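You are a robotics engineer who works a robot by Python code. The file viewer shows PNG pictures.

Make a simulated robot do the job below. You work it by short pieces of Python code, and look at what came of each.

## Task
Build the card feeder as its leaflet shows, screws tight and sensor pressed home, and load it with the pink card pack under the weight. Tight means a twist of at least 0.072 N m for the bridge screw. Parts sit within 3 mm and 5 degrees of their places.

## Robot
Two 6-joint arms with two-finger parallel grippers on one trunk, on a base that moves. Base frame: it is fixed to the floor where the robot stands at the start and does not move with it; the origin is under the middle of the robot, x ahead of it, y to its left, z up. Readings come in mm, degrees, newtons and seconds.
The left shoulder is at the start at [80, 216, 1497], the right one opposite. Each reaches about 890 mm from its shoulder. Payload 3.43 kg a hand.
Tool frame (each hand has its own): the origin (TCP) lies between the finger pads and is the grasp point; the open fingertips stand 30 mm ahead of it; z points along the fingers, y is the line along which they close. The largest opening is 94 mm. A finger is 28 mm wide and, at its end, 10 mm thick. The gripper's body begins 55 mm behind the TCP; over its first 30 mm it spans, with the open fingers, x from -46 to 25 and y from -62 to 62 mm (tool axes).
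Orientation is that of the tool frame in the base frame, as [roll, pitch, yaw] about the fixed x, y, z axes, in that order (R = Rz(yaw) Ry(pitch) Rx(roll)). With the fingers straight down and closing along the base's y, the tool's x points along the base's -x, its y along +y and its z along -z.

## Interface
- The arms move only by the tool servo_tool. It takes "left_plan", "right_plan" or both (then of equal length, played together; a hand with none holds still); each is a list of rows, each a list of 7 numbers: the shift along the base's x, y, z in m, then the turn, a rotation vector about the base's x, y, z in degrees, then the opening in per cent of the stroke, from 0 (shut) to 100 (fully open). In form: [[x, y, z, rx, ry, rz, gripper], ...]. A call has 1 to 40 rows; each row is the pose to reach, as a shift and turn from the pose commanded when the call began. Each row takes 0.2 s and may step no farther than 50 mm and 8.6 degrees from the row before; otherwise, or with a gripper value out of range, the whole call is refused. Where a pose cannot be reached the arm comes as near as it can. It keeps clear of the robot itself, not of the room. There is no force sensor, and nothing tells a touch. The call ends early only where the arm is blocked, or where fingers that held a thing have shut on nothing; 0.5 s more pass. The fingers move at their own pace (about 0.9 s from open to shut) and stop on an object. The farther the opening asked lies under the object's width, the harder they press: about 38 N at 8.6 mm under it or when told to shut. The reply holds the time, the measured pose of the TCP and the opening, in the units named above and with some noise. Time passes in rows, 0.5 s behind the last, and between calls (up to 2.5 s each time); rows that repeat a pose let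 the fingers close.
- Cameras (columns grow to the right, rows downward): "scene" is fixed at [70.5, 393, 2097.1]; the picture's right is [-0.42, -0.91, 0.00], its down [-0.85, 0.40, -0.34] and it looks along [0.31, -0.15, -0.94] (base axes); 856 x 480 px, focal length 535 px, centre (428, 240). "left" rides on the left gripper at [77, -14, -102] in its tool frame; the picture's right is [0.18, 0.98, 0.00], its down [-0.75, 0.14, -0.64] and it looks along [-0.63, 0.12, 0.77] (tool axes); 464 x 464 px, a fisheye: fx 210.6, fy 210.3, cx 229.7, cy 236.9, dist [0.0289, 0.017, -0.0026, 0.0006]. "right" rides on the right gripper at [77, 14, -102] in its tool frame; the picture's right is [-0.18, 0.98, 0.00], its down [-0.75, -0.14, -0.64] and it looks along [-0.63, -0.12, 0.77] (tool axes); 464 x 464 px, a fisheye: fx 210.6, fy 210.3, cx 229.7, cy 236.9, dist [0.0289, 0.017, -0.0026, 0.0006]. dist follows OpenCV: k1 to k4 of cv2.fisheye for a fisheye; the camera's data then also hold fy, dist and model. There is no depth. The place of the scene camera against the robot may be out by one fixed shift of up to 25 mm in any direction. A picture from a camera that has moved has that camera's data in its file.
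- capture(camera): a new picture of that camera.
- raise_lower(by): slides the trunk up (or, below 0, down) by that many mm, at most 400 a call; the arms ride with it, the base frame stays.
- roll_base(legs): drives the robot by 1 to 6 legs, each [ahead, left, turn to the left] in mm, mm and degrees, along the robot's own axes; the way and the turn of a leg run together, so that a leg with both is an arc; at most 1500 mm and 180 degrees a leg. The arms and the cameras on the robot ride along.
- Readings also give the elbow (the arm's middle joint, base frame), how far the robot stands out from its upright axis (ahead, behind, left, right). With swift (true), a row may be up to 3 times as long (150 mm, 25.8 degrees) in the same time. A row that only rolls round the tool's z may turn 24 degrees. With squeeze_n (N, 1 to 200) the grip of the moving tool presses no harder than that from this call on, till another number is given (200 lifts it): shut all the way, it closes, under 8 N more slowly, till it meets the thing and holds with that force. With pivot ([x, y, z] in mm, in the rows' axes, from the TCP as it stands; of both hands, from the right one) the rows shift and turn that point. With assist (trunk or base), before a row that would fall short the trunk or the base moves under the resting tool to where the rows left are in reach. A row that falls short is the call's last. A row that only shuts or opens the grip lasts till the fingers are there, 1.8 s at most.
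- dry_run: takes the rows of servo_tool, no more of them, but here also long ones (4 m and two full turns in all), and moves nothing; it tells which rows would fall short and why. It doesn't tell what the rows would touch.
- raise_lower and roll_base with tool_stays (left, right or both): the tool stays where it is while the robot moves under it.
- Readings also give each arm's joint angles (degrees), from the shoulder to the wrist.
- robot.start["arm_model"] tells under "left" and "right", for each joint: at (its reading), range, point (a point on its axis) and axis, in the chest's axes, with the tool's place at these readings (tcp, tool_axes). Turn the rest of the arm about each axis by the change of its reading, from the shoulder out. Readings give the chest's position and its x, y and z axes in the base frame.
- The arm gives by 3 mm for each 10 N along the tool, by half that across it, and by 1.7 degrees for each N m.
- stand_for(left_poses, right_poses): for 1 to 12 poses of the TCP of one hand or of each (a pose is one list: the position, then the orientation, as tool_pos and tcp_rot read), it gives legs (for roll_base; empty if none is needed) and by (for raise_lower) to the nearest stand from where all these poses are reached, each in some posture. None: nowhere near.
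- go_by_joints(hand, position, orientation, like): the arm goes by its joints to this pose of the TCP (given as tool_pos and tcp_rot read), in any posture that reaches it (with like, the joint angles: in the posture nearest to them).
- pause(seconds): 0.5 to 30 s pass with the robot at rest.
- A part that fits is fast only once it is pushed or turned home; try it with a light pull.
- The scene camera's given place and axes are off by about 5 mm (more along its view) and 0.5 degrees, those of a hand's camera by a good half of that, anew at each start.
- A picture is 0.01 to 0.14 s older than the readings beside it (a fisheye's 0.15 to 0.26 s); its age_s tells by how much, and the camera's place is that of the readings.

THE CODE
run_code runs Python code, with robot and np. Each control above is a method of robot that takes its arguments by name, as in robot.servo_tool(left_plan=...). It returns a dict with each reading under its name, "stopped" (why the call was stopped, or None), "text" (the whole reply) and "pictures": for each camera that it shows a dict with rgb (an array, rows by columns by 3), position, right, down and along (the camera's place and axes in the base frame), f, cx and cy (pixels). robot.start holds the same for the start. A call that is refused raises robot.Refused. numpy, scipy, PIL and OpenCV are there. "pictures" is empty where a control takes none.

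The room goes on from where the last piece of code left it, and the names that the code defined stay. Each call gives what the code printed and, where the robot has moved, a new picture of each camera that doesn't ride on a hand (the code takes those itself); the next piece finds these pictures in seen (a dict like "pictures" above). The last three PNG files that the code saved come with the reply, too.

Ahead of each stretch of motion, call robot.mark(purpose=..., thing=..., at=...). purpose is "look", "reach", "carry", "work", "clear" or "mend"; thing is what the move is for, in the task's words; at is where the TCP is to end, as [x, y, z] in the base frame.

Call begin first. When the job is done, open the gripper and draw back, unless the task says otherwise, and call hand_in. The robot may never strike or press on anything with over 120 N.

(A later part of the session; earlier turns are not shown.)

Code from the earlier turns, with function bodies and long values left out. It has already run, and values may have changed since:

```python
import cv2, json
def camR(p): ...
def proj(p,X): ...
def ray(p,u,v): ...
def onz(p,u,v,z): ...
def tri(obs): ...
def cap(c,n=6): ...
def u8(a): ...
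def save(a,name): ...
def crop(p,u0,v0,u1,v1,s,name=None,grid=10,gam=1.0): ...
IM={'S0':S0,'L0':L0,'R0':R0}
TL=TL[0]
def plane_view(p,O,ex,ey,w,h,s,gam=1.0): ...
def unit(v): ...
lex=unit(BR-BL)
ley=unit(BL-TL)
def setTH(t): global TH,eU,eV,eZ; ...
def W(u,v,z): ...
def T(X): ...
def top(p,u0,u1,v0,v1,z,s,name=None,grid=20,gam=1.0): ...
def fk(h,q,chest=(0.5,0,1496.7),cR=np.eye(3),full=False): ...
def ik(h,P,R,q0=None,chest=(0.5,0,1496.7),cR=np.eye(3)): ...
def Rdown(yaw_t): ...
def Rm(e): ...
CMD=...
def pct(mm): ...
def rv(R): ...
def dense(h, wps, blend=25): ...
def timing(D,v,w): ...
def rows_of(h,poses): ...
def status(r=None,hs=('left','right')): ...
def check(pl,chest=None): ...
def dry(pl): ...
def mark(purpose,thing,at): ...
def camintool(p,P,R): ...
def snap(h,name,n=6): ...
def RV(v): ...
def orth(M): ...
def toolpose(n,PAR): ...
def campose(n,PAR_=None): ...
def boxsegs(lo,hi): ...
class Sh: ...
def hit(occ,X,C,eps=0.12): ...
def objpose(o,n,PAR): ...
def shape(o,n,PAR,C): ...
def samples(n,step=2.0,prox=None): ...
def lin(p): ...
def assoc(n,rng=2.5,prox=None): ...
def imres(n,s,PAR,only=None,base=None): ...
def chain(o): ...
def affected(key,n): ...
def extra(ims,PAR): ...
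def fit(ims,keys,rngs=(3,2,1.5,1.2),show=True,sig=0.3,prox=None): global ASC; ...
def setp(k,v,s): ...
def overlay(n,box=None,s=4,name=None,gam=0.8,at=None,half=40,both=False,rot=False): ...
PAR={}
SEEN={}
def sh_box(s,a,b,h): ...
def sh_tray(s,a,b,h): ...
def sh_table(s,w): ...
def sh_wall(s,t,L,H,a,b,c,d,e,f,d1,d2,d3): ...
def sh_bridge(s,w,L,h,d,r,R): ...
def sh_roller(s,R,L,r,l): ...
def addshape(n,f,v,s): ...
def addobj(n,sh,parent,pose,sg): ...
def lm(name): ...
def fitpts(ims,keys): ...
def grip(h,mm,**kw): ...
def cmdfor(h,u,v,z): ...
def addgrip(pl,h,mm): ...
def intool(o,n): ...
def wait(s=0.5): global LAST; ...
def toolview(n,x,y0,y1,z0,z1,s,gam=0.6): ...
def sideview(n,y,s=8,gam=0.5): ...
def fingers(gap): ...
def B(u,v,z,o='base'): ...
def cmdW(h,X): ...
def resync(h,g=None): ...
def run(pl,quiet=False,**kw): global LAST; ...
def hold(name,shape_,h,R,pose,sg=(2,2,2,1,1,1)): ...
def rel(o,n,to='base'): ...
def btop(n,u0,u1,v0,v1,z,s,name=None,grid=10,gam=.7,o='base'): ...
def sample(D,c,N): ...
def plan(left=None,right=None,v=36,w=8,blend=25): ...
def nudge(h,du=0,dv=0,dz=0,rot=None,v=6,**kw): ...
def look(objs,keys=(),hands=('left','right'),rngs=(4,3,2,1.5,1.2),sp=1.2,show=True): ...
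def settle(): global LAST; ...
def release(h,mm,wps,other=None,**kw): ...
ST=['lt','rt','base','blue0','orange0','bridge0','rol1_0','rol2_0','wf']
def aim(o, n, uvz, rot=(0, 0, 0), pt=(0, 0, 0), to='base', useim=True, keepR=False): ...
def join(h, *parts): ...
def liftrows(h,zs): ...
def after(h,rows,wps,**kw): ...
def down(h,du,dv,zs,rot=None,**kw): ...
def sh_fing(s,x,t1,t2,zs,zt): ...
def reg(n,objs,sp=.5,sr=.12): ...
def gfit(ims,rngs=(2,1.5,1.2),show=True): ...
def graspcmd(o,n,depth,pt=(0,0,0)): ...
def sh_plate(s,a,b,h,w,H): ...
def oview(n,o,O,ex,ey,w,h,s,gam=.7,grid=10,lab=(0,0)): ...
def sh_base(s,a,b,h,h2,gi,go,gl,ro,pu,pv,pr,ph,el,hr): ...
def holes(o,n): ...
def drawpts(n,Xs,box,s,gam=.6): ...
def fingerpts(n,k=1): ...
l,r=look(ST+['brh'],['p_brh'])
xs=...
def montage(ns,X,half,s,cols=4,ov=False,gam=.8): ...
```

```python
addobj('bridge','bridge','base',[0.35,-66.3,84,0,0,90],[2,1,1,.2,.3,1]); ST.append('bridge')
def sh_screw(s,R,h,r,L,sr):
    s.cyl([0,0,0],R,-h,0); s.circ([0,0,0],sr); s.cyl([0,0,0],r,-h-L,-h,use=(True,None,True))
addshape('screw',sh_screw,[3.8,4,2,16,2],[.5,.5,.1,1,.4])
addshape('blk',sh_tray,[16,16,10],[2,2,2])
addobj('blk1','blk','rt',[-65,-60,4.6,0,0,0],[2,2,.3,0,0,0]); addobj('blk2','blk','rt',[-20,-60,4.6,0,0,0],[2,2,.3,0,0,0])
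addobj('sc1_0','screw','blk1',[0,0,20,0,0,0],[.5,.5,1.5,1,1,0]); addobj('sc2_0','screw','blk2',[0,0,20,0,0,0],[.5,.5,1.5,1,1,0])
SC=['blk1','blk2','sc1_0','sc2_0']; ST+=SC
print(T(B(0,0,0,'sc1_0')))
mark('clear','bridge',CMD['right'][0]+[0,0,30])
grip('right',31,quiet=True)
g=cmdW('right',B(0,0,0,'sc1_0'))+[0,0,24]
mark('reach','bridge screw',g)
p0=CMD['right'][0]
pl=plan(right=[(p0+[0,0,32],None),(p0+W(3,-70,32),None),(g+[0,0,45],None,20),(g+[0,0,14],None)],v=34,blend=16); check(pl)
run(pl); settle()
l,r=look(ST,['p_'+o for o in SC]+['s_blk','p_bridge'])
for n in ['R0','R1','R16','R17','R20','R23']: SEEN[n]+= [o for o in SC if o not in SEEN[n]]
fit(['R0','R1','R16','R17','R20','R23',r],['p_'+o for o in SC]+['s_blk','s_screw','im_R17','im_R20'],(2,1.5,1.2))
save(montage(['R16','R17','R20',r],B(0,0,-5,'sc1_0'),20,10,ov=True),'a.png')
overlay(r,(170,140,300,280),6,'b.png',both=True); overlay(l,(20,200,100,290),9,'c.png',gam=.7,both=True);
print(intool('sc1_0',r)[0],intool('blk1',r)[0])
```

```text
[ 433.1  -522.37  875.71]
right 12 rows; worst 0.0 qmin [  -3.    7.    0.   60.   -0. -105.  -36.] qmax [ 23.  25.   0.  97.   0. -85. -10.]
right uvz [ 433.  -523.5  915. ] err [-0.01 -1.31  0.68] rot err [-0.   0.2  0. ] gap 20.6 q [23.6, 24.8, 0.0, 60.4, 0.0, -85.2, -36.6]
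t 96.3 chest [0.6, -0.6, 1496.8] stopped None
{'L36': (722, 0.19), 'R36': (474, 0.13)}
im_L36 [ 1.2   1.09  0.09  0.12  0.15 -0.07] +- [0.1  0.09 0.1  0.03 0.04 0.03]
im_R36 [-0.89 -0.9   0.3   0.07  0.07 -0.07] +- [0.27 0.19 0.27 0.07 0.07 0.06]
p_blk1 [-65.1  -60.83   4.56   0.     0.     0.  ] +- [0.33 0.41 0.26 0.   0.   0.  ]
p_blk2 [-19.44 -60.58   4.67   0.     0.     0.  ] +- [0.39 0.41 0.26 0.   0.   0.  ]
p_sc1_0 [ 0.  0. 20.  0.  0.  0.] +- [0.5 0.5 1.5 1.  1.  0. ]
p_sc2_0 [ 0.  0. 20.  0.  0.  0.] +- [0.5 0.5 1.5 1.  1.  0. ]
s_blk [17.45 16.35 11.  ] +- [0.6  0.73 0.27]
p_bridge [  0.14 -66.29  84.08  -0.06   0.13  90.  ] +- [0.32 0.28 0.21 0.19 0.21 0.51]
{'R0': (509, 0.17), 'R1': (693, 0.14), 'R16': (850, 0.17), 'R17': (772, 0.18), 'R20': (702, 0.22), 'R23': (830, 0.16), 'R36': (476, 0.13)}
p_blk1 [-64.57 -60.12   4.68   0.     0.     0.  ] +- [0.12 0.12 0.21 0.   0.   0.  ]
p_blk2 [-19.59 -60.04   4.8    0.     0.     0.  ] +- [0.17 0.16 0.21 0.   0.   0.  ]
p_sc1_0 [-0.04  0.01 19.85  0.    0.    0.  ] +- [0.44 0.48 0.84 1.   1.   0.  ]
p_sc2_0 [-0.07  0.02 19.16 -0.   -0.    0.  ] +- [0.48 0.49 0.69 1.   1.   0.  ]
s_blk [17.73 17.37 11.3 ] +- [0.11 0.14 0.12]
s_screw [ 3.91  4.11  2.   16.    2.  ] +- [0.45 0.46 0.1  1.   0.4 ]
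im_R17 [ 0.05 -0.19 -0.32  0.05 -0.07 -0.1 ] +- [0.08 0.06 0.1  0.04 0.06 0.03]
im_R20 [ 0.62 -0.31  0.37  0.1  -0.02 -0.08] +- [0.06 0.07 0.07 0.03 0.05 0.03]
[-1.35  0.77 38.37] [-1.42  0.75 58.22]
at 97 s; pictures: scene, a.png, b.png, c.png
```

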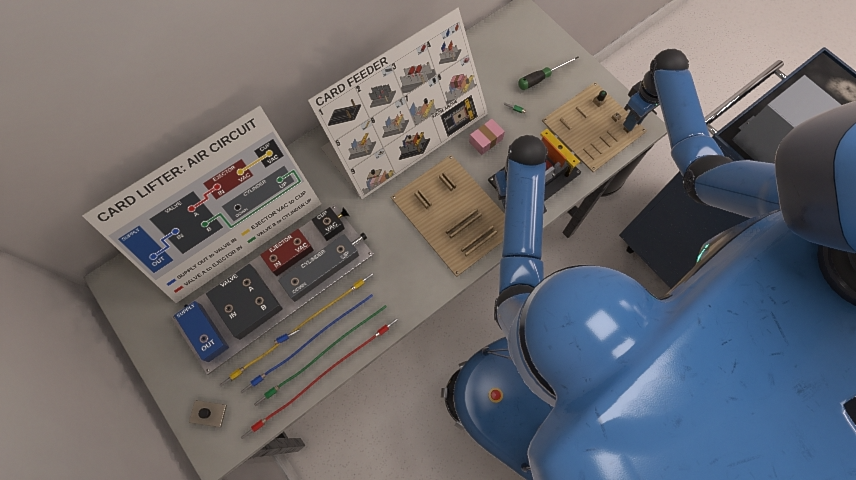

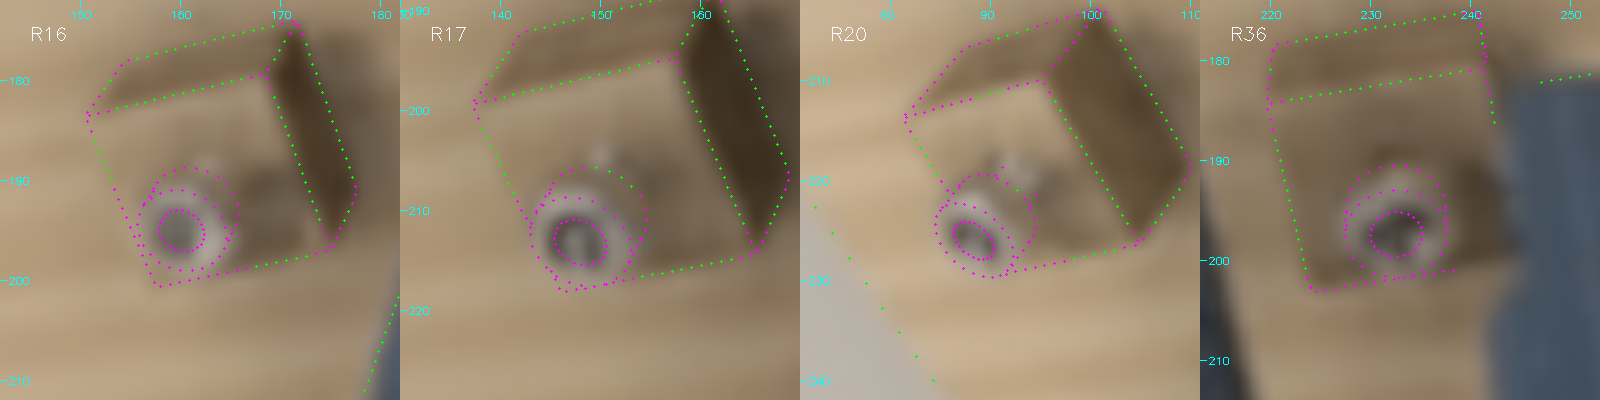

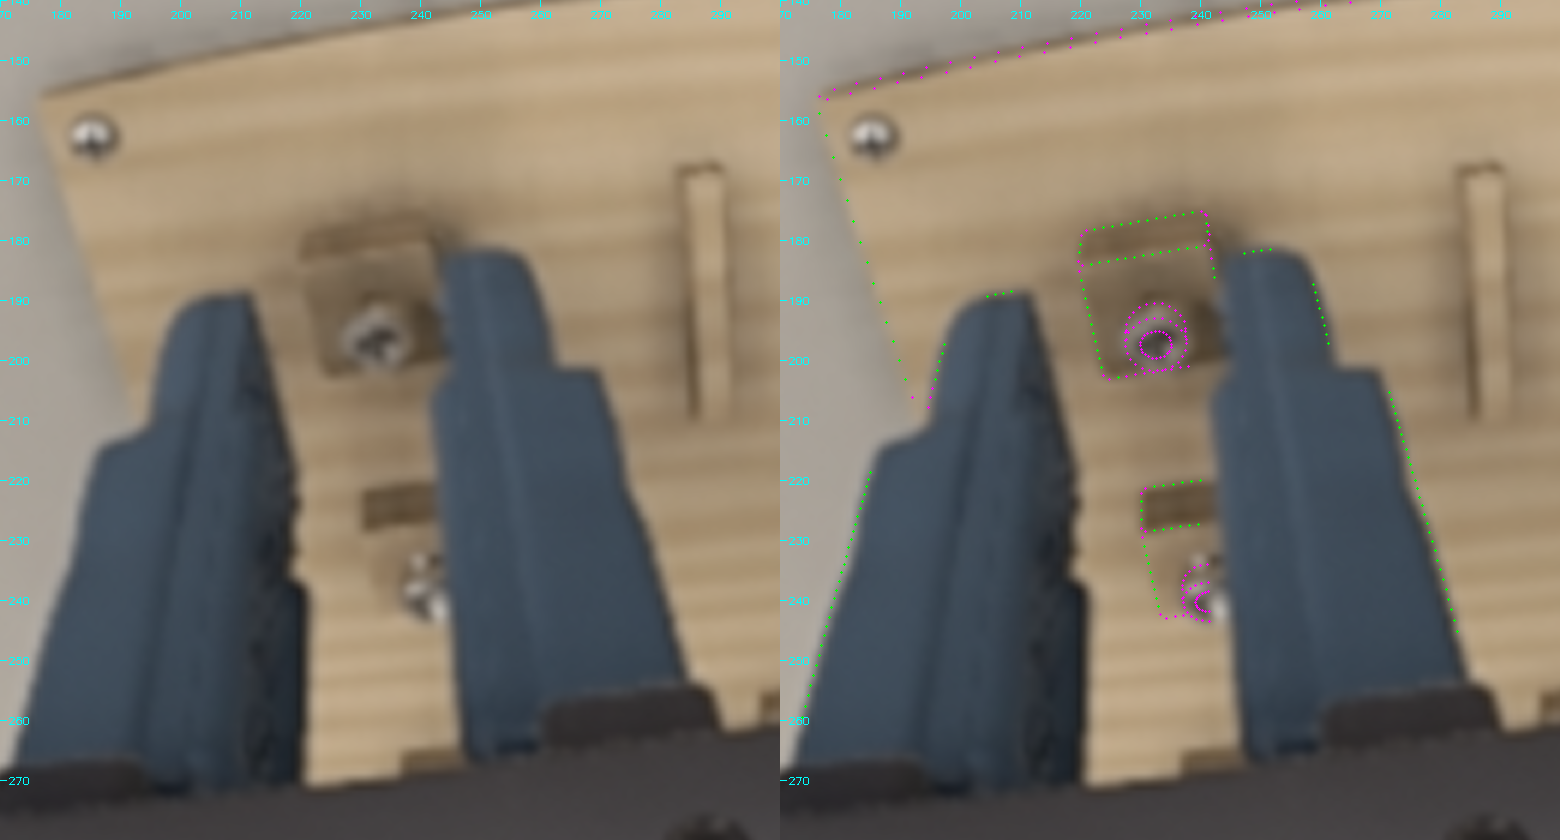

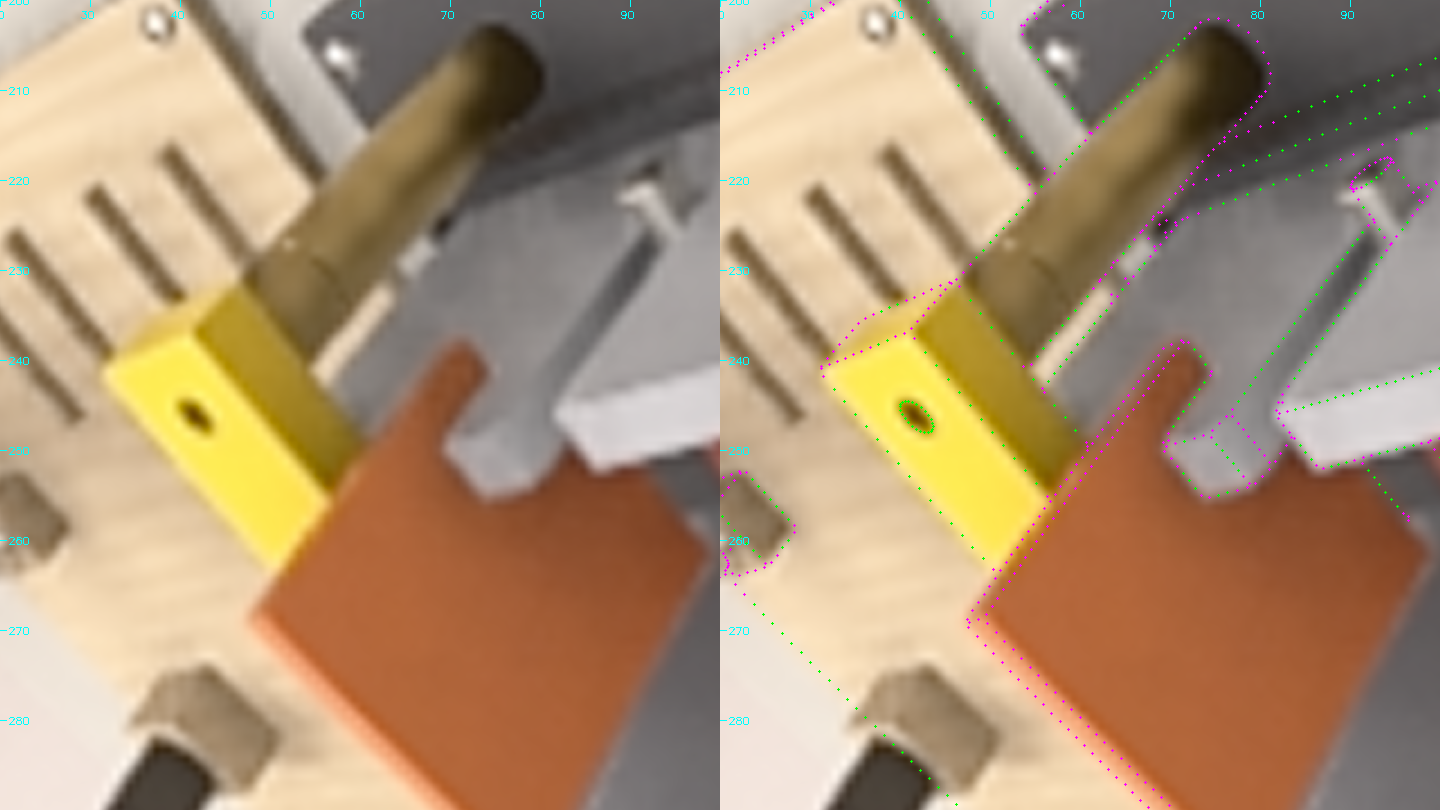

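```python
setp('s_screw',[4,3.1,2,16,2],[.1,.2,.05,.5,.3])
p0,Rr,g_=CMD['right']
rows=[(p0+W(1.4,.75,-z),Rr,g_) for z in(2,8,12.5,13.8,13.9)]
run(addgrip({'right':rows},'right',0),squeeze_n=22); settle(); status()
ST.remove('sc1_0')
l,r=look(ST)
print(intool('sc1_0',r)[0],intool('blk1',r)[0])
overlay(r,(190,160,280,250),8.5,'b.png',both=True,gam=.5);
```

```text
right uvz [ 434.25 -522.96  900.  ] err [-0.16 -1.52 -0.42] rot err [ 0.1  0.2 -0. ] gap 8.2 q [23.4, 25.8, 0.0, 56.0, 0.0, -82.0, -36.4]
t 99.1 chest [0.5, -0.4, 1496.8] stopped None
left uvz [ 445.83 -107.24  955.9 ] err [0.83 0.76 0.9 ] rot err [0.08 0.18 0.2 ] gap 19.9 q [-30.3, 13.4, 0.0, 84.6, 0.0, -98.3, 18.1]
right uvz [ 433.98 -522.8   900.  ] err [-0.43 -1.36 -0.42] rot err [ 0.1  0.2 -0. ] gap 8.1 q [23.4, 25.8, 0.0, 56.1, 0.0, -82.0, -36.4]
t 99.6 chest [0.5, -0.4, 1496.8] stopped None
{'L37': (720, 0.19), 'R37': (405, 0.14)}
im_L37 [ 1.15  1.04  0.06  0.14  0.14 -0.05] +- [0.09 0.08 0.1  0.02 0.05 0.03]
im_R37 [-0.69 -0.82 -0.28  0.13  0.11 -0.12] +- [0.17 0.18 0.25 0.07 0.07 0.05]
[ 0.25 -0.07 23.9 ] [ 0.17 -0.11 43.75]
at 100 s; pictures: scene, b.png
```

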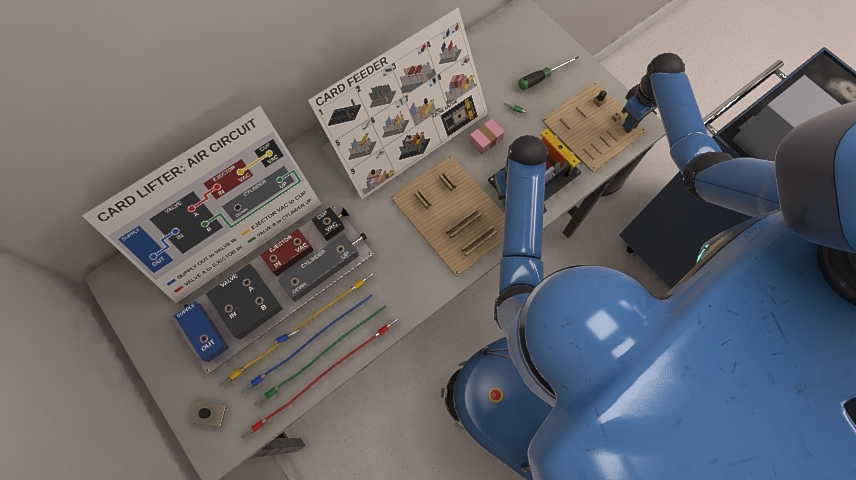

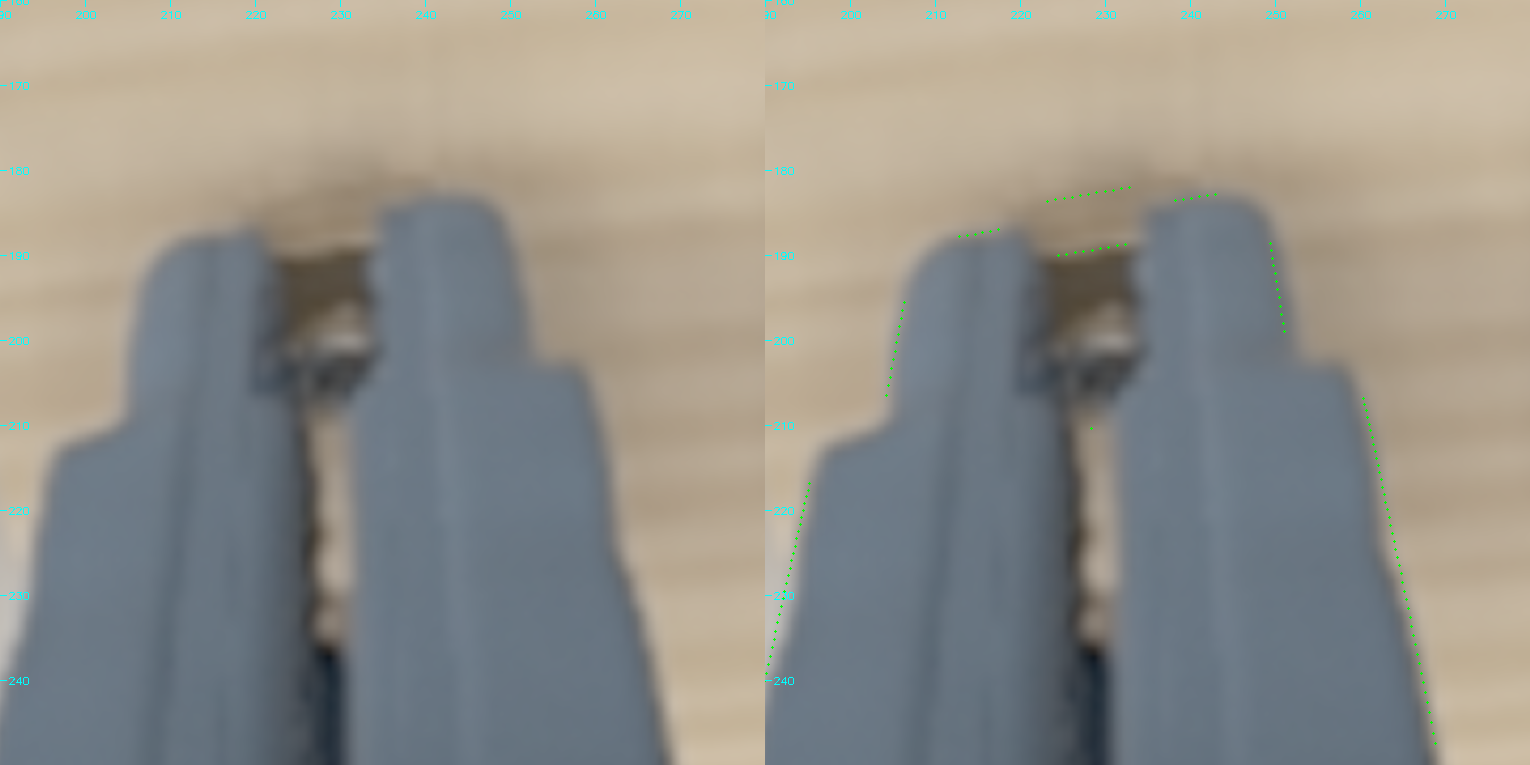

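```python
hold('sch','screw','right',Rdown(180),[-.2,0,-23.9,0,0,0],(.3,.1,.6,1,3,0))
P_,R_=aim('sch',r,(-50,-66.25,88),pt=(0,0,-19.3),keepR=True,useim=False)
mark('carry','bridge screw',P_-[0,0,14])
p0=CMD['right'][0]
pl=after('right',liftrows('right',[2,7,14,24]),[(np.r_[p0[:2],P_[2]+14]+W(0,30,0),None),(P_+W(0,-6,14),None),(P_,None)],v=32,blend=35); check(pl)
run(pl); settle()
l,r=look(ST,['p_bridge'])
def scrpts(o,n):
    P,R=objpose(o,n,PAR); Rh,h,rr,L,_=PAR['s_screw']; t=np.linspace(0,2*np.pi,20,endpoint=False)
    return [P+R@np.array([a*np.cos(x),a*np.sin(x),z]) for a,z in((Rh,0),(rr,-h-L)) for x in t]
def both(n,pts,c,half,s,gam=.6):
    c=np.round(proj(campose(n),c)); box=(c[0]-half,c[1]-half,c[0]+half,c[1]+half)
    return np.hstack([crop(IM[n],*box,s,gam=gam),drawpts(n,pts,box,s,gam)])
def holepts(k): return [B(2.4*np.cos(x),k*50.05+2.4*np.sin(x),0,'bridge') for x in np.linspace(0,2*np.pi,12,endpoint=False)]
print(rel('sch',r))
save(both(r,scrpts('sch',r)+holepts(1),B(-50,-66,90),24,16),'a.png'); save(both(l,scrpts('sch',l)+holepts(1),B(-50,-66,92),20,19,1),'b.png')
```

```text
right 16 rows; worst 0.0 qmin [  -3.    9.    0.   57.   -0. -107.  -36.] qmax [ 23.  25.   0.  97.   0. -82. -10.]
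right uvz [ 432.02 -299.51  980.6 ] err [-0.2  -1.41 -2.32] rot err [-0.   0.3  0. ] gap 8.1 q [-2.7, 8.7, 0.0, 95.6, 0.0, -104.5, -10.3]
t 103.1 chest [0.6, -0.5, 1496.8] stopped None
{'L38': (696, 0.2), 'R38': (560, 0.19)}
im_L38 [ 1.09  1.13  0.05  0.13  0.12 -0.05] +- [0.1  0.09 0.11 0.02 0.05 0.03]
im_R38 [ 0.31  0.04 -0.82  0.21  0.05 -0.06] +- [0.14 0.11 0.11 0.03 0.06 0.05]
p_bridge [  0.19 -66.2   83.98  -0.01  -0.02  89.87] +- [0.19 0.61 0.29 0.19 0.27 0.64]
[-49.62 -66.2  106.48   0.16   0.07   0.  ]
at 104 s; pictures: scene, a.png, b.png
```

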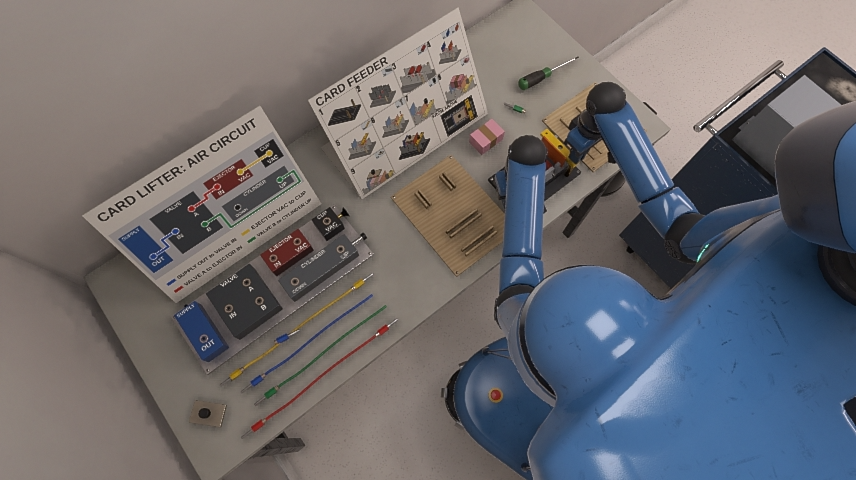

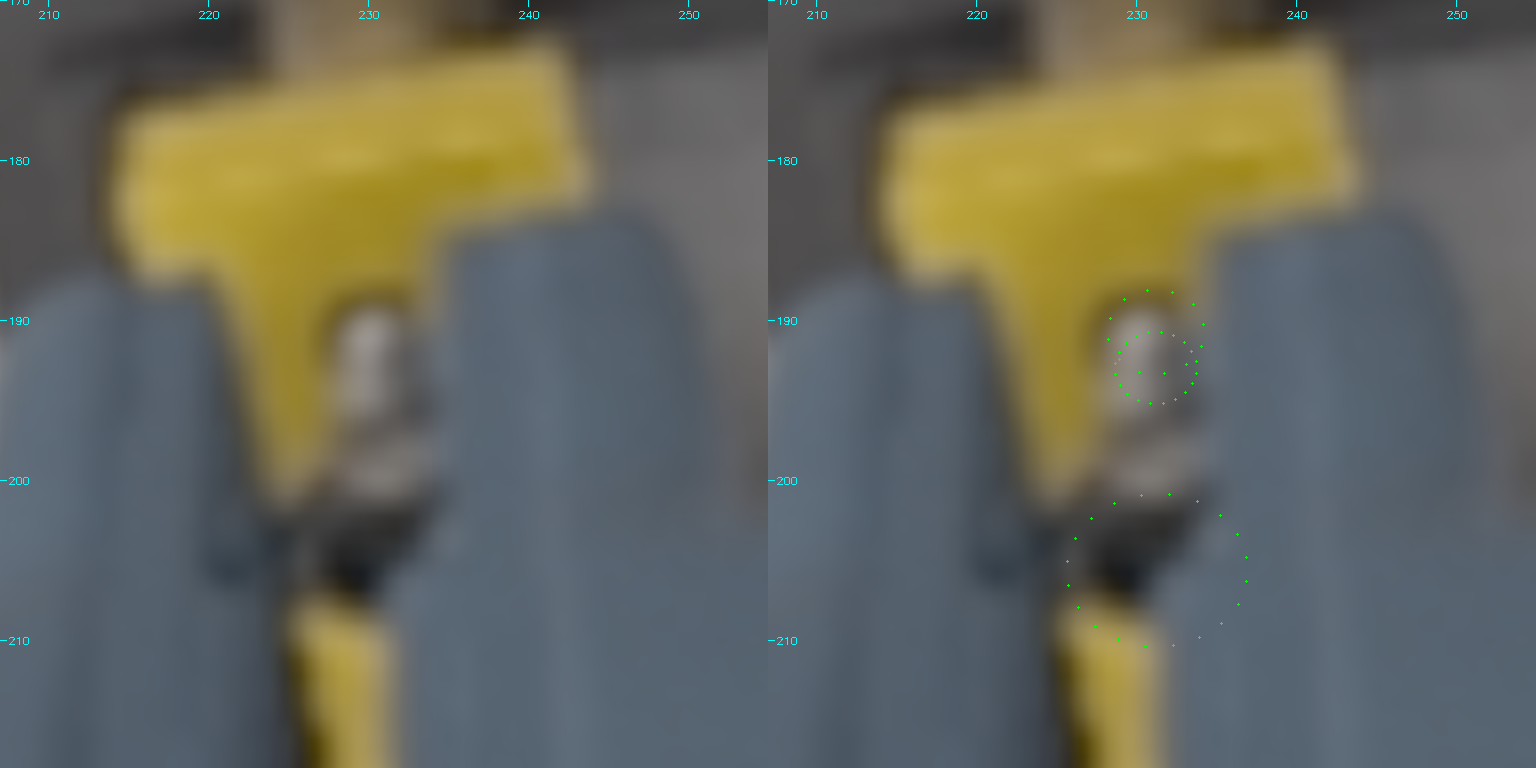

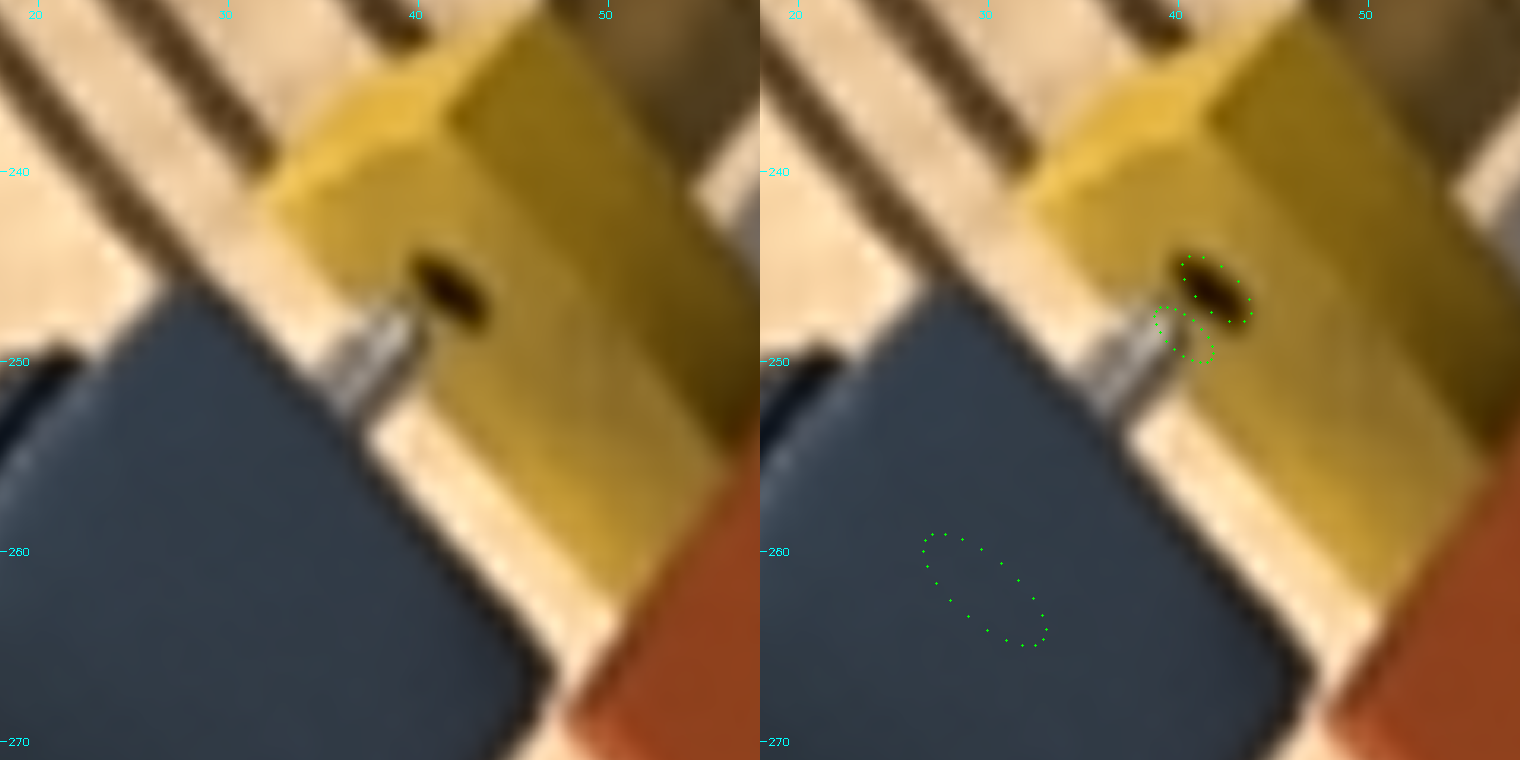

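```python
def gridded(a,xs,ys,s,x0,y0,sx,sy):
    for x in xs:
        X=int(round((x-x0)*sx*s)); cv2.putText(a,'%g'%x,(X-10,12),0,0.4,(0,255,255),1)
        for y in ys: cv2.circle(a,(X,int(round((y-y0)*sy*s))),1,(0,255,255),-1)
    for y in ys: cv2.putText(a,'%g'%y,(2,int(round((y-y0)*sy*s))+4),0,0.4,(0,255,255),1)
    return a
def uview(n,u,v,z0=78,z1=104,hw=10,s=30,gam=.8):
    P,R=objpose('base',n,PAR); a=plane_view(campose(n),P+R@np.array([u-hw,v,z1]),R[:,0],-R[:,2],2*hw,z1-z0,s,gam)
    return gridded(a,range(int(u-hw),int(u+hw),2),range(z0,z1,2),s,u-hw,z1,1,-1)
def vview(n,u,v,z0=78,z1=104,hw=10,s=30,gam=.6):
    P,R=objpose('base',n,PAR); a=plane_view(campose(n),P+R@np.array([u,v+hw,z1]),-R[:,1],-R[:,2],2*hw,z1-z0,s,gam)
    return gridded(a,range(int(v-hw),int(v+hw),2),range(z0,z1,2),s,v+hw,z1,-1,-1)
save(np.hstack([uview(l,-50,-66.3),vview(r,-51,-66)]),'a.png')
save(np.hstack([crop(IM['R37'],215,180,245,215,22,gam=.5),crop(IM['R38'],215,180,245,215,22,gam=.5)]),'b.png')
```

```text
at 104 s; pictures: a.png, b.png
```

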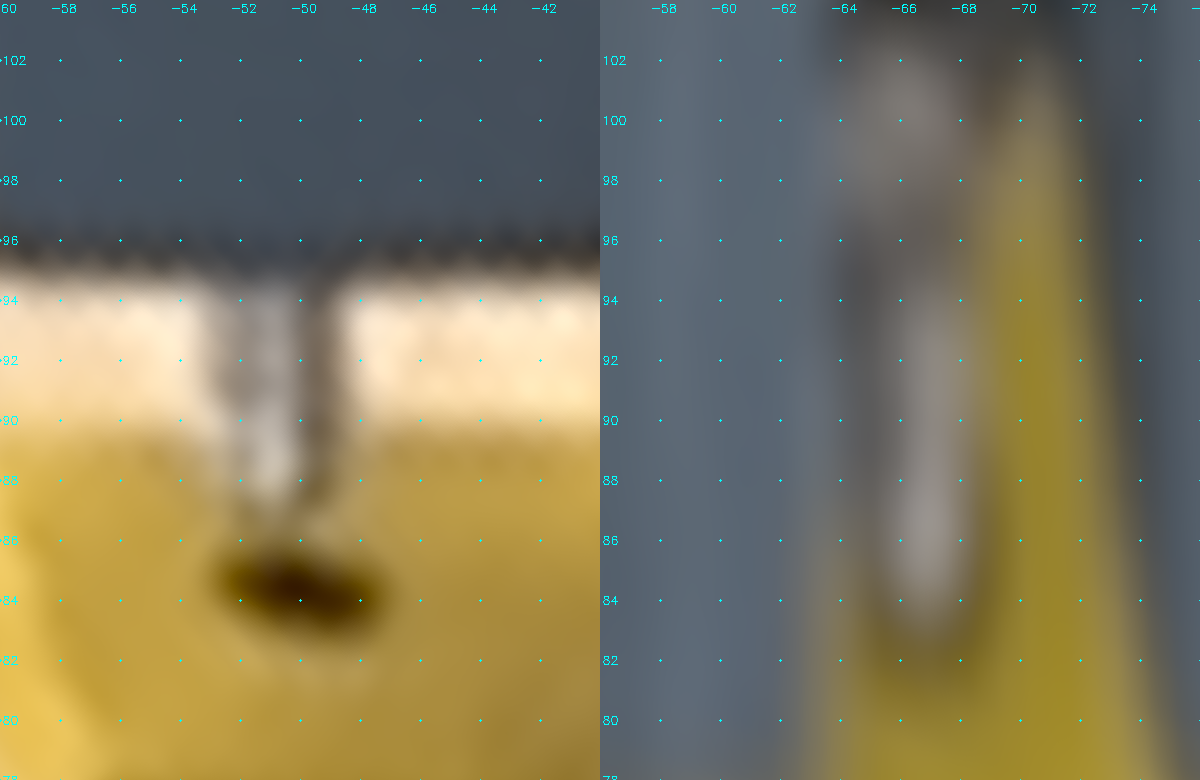

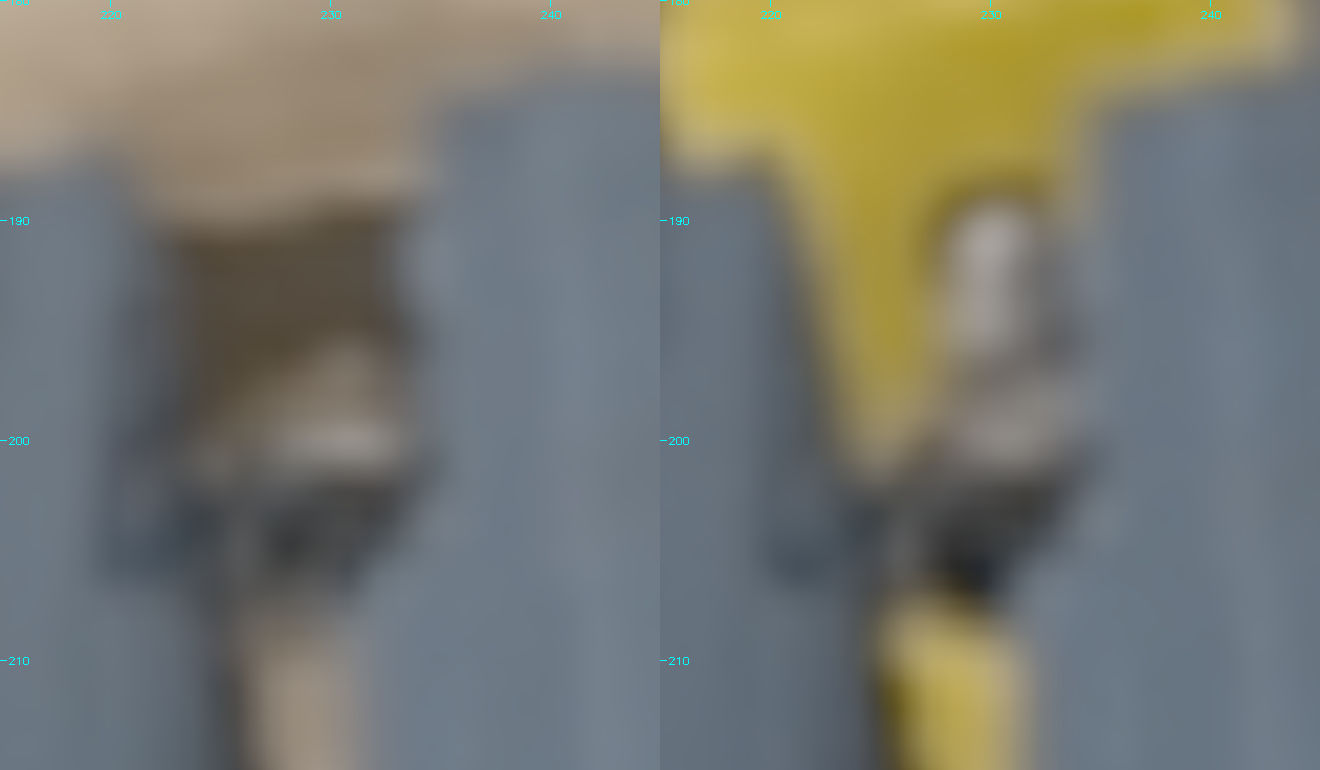

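```python
down('right',.45,0,[.6,1.8,2.2]); settle()
l,r=look(ST,['p_bridge'],show=False); print(rel('sch',r))
save(np.hstack([uview(l,-50,-66.3),vview(r,-50.5,-66)]),'a.png')
```

```text
right uvz [ 431.82 -299.97  979.3 ] err [-0.86 -1.88 -1.42] rot err [ 0.1  0.2 -0. ] gap 8.1 q [-2.6, 8.7, 0.0, 95.3, 0.0, -104.1, -10.4]
t 104.5 chest [0.5, -0.4, 1496.7] stopped None
[-49.04 -66.66 104.53   0.18   0.02   0.04]
at 105 s; pictures: scene, a.png
```

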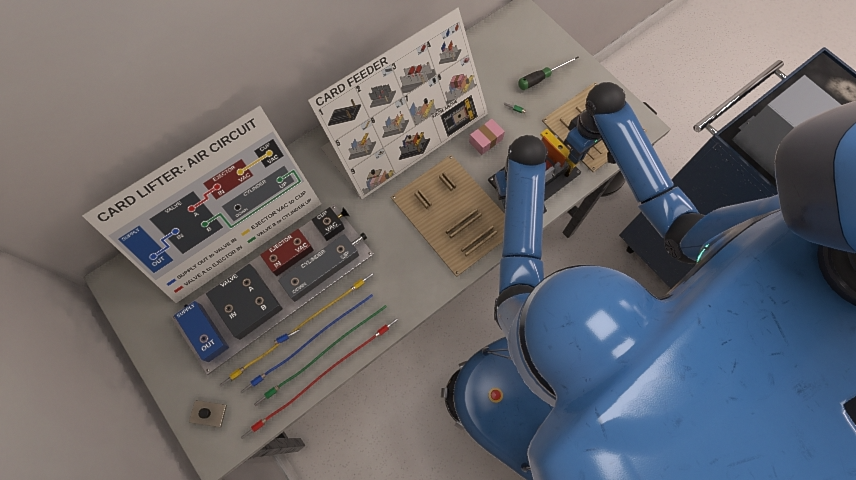

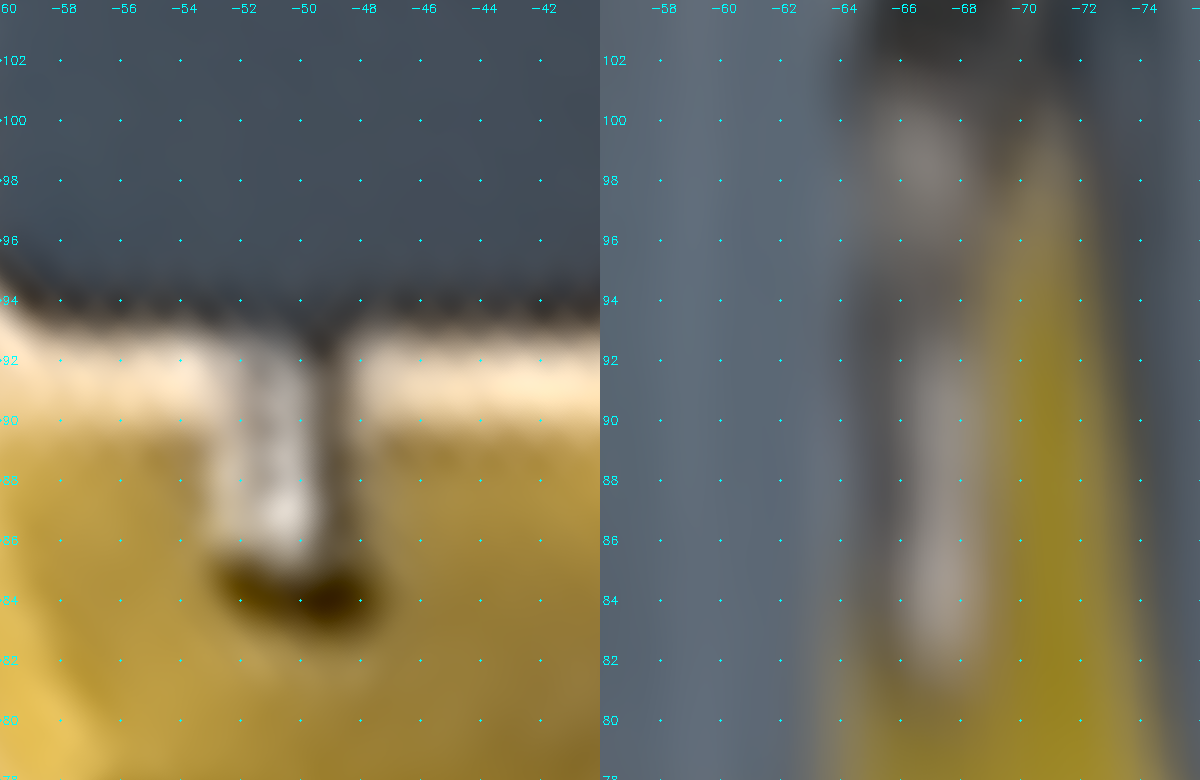

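```python
down('right',.1,.35,[.2,1,2.2,3.4,3.6]); settle()
l,r=look(ST,['p_bridge'],show=False); print(rel('sch',r),PAR['im_'+r],PAR['p_bridge'])
save(np.hstack([uview(l,-50,-66.3),vview(r,-50.5,-66)]),'a.png')
```

```text
right uvz [ 433.24 -298.65  977.2 ] err [ 0.47 -0.91  0.08] rot err [-0.   0.3  0. ] gap 8.1 q [-2.7, 8.8, 0.0, 94.6, 0.0, -103.5, -10.3]
t 106.0 chest [0.5, -0.3, 1496.8] stopped None
[-48.43 -66.14 101.17   0.18   0.05   0.01] [ 0.94 -0.25 -0.33  0.23  0.03 -0.05] [  0.98 -66.3   83.6   -0.     0.    89.66]
at 107 s; pictures: scene, a.png
```

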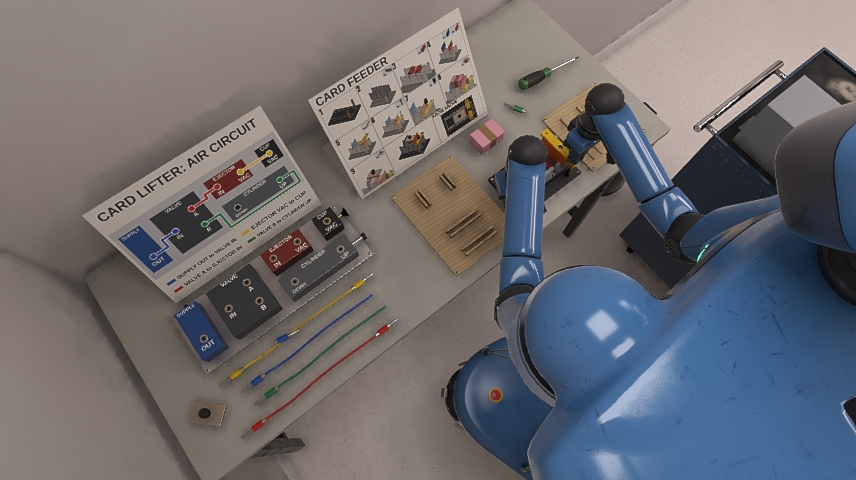

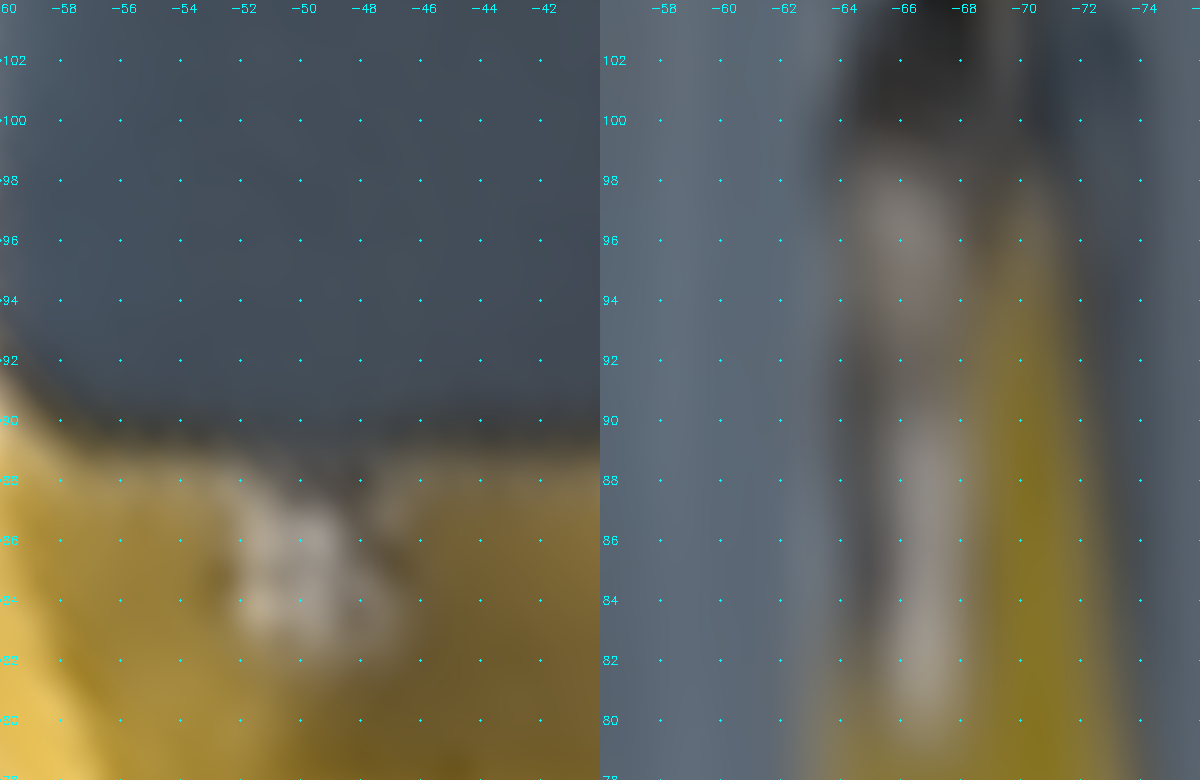

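```python
down('right',-.7,0,[.5,2.5,5,6.6,6.8]); settle()
l,r=look(ST,['p_bridge'],show=False); print(rel('sch',r),PAR['im_'+r],PAR['p_bridge'])
save(np.hstack([uview(l,-50,-66.3),vview(r,-50.5,-66)]),'a.png')
```

```text
right uvz [ 431.15 -298.39  969.3 ] err [-0.93 -0.64 -1.02] rot err [-0.   0.3  0. ] gap 8.1 q [-2.7, 8.4, 0.0, 93.8, 0.0, -102.4, -10.3]
t 108.0 chest [0.5, -0.3, 1496.7] stopped None
[-49.73 -66.28  94.52   0.13   0.06  -0.01] [ 0.34 -0.38 -0.18  0.18  0.04 -0.07] [ -0.59 -66.53  83.97   0.01  -0.01  90.04]
at 108 s; pictures: scene, a.png
```

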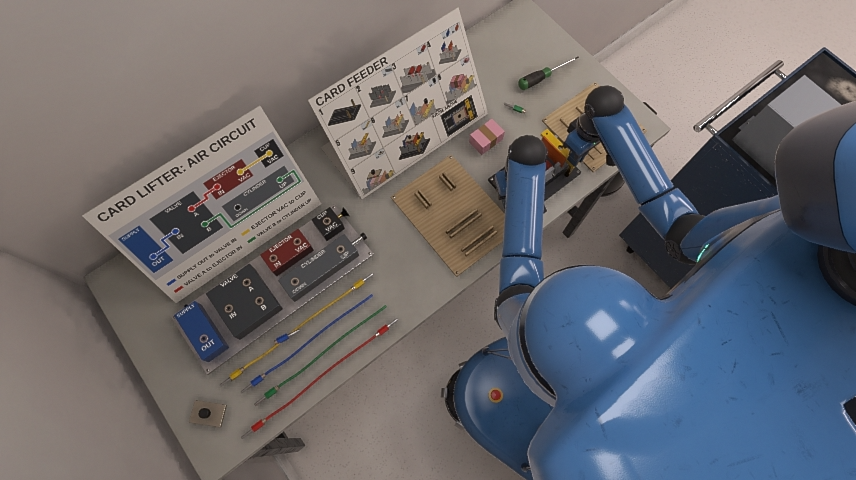

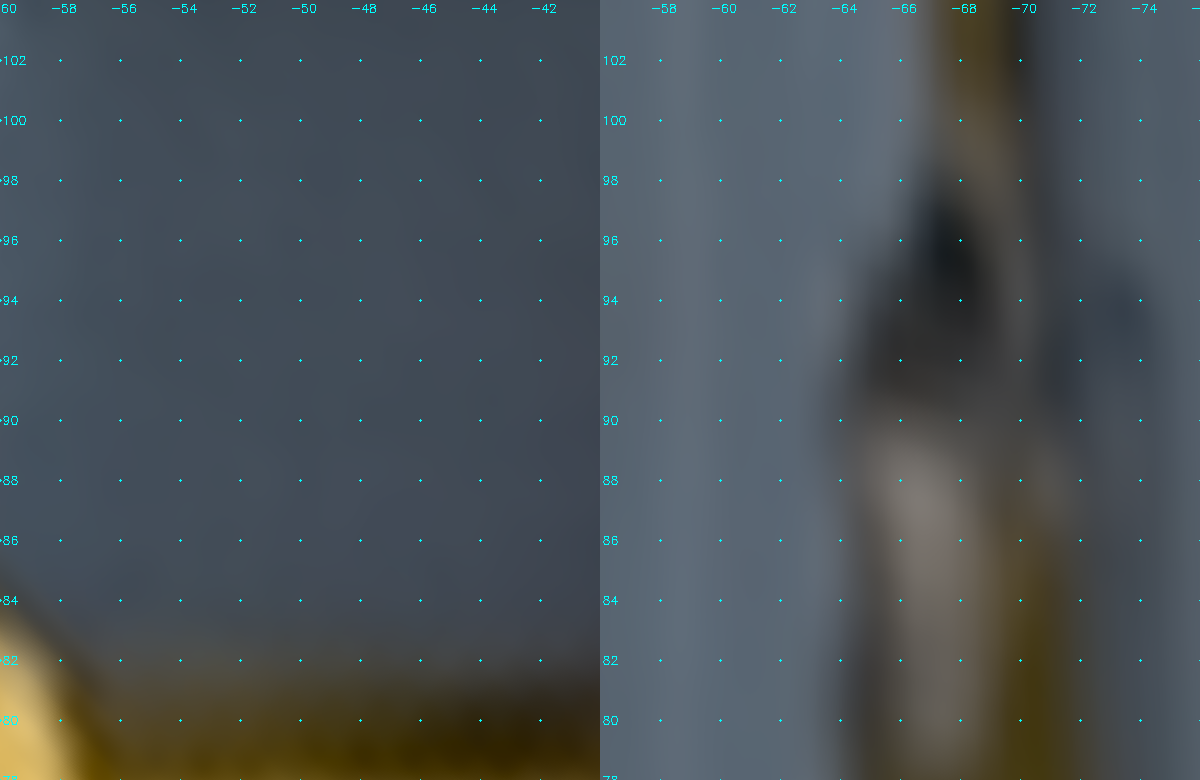

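```python
down('right',.2,.15,[.1,.6,1.0]); settle()
l,r=look(ST,['p_bridge'],show=False); print(rel('sch',r),PAR['im_'+r],PAR['p_bridge'])
```

```text
right uvz [ 433.11 -299.24  968.6 ] err [ 0.84 -1.64 -0.72] rot err [ 0.1  0.2 -0. ] gap 8.1 q [-2.6, 8.5, 0.0, 93.6, 0.0, -102.2, -10.4]
t 109.3 chest [0.5, -0.3, 1496.7] stopped None
[-49.47 -66.44  93.35   0.15   0.04   0.03] [ 0.4  -0.69 -0.35  0.2   0.02 -0.04] [ -0.29 -66.54  83.37  -0.    -0.07  90.06]
at 110 s; pictures: scene
```

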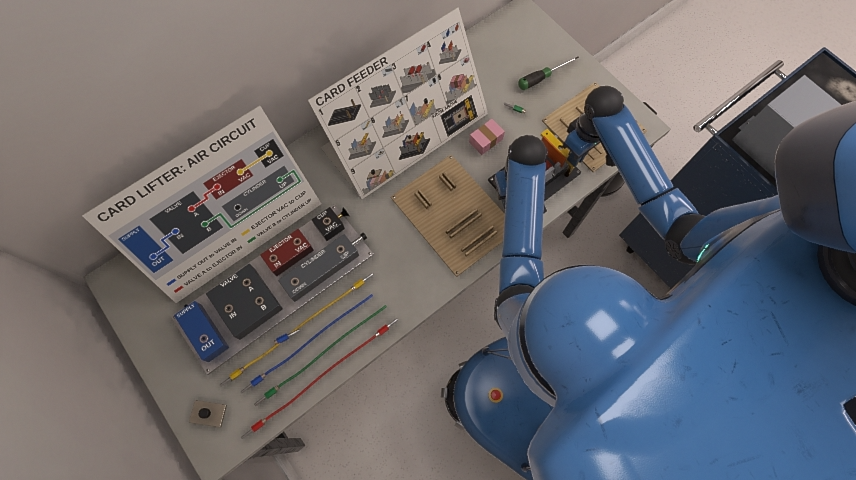

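```python
mark('work','bridge screw',CMD['right'][0]-[0,0,2])
pl=plan(left=[(W(530,-85,960),Rdown(152)),(W(615,-98,950),Rdown(148))],v=30); check(pl)
p0,Rr,g_=CMD['right']; N=len(pl['left'])
pl['right']=[(p0+W(.2,.25,0)*min(1,(i+1)/2)+[0,0,-2.0*min(1,max(0,i-1)/(N-4))],Rr,g_) for i in range(N)]
run(pl); settle()
l,r=look(ST,['p_bridge'],show=False); print(rel('sch',r),PAR['im_'+r],PAR['p_bridge'])
overlay(r,(190,160,280,250),8.5,'b.png',both=True,gam=.5); overlay(l,(0,40,300,280),5,'a.png');
```

```text
left 9 rows; worst 0.0 qmin [-29.  14.   0.  40.   0. -98.  -1.] qmax [-18.  40.   0.  84.   0. -80.  17.]
left uvz [616.97 -97.01 950.8 ] err [1.97 0.99 0.8 ] rot err [-0.1   0.41  0.1 ] gap 19.9 q [-17.9, 40.8, 0.0, 39.4, 0.2, -80.5, -1.3]
right uvz [ 432.75 -298.54  966.6 ] err [ 0.28 -1.2  -0.72] rot err [ 0.1  0.3 -0. ] gap 8.1 q [-2.7, 8.5, 0.0, 93.2, 0.0, -101.9, -10.3]
t 111.9 chest [0.5, -0.2, 1496.7] stopped None
[-49.5  -65.63  91.28   0.15   0.13   0.02] [ 0.2  -0.12 -0.42  0.2   0.11 -0.05] [ -0.69 -66.12  84.33  -0.01   0.    90.46]
at 112 s; pictures: scene, b.png, a.png
```

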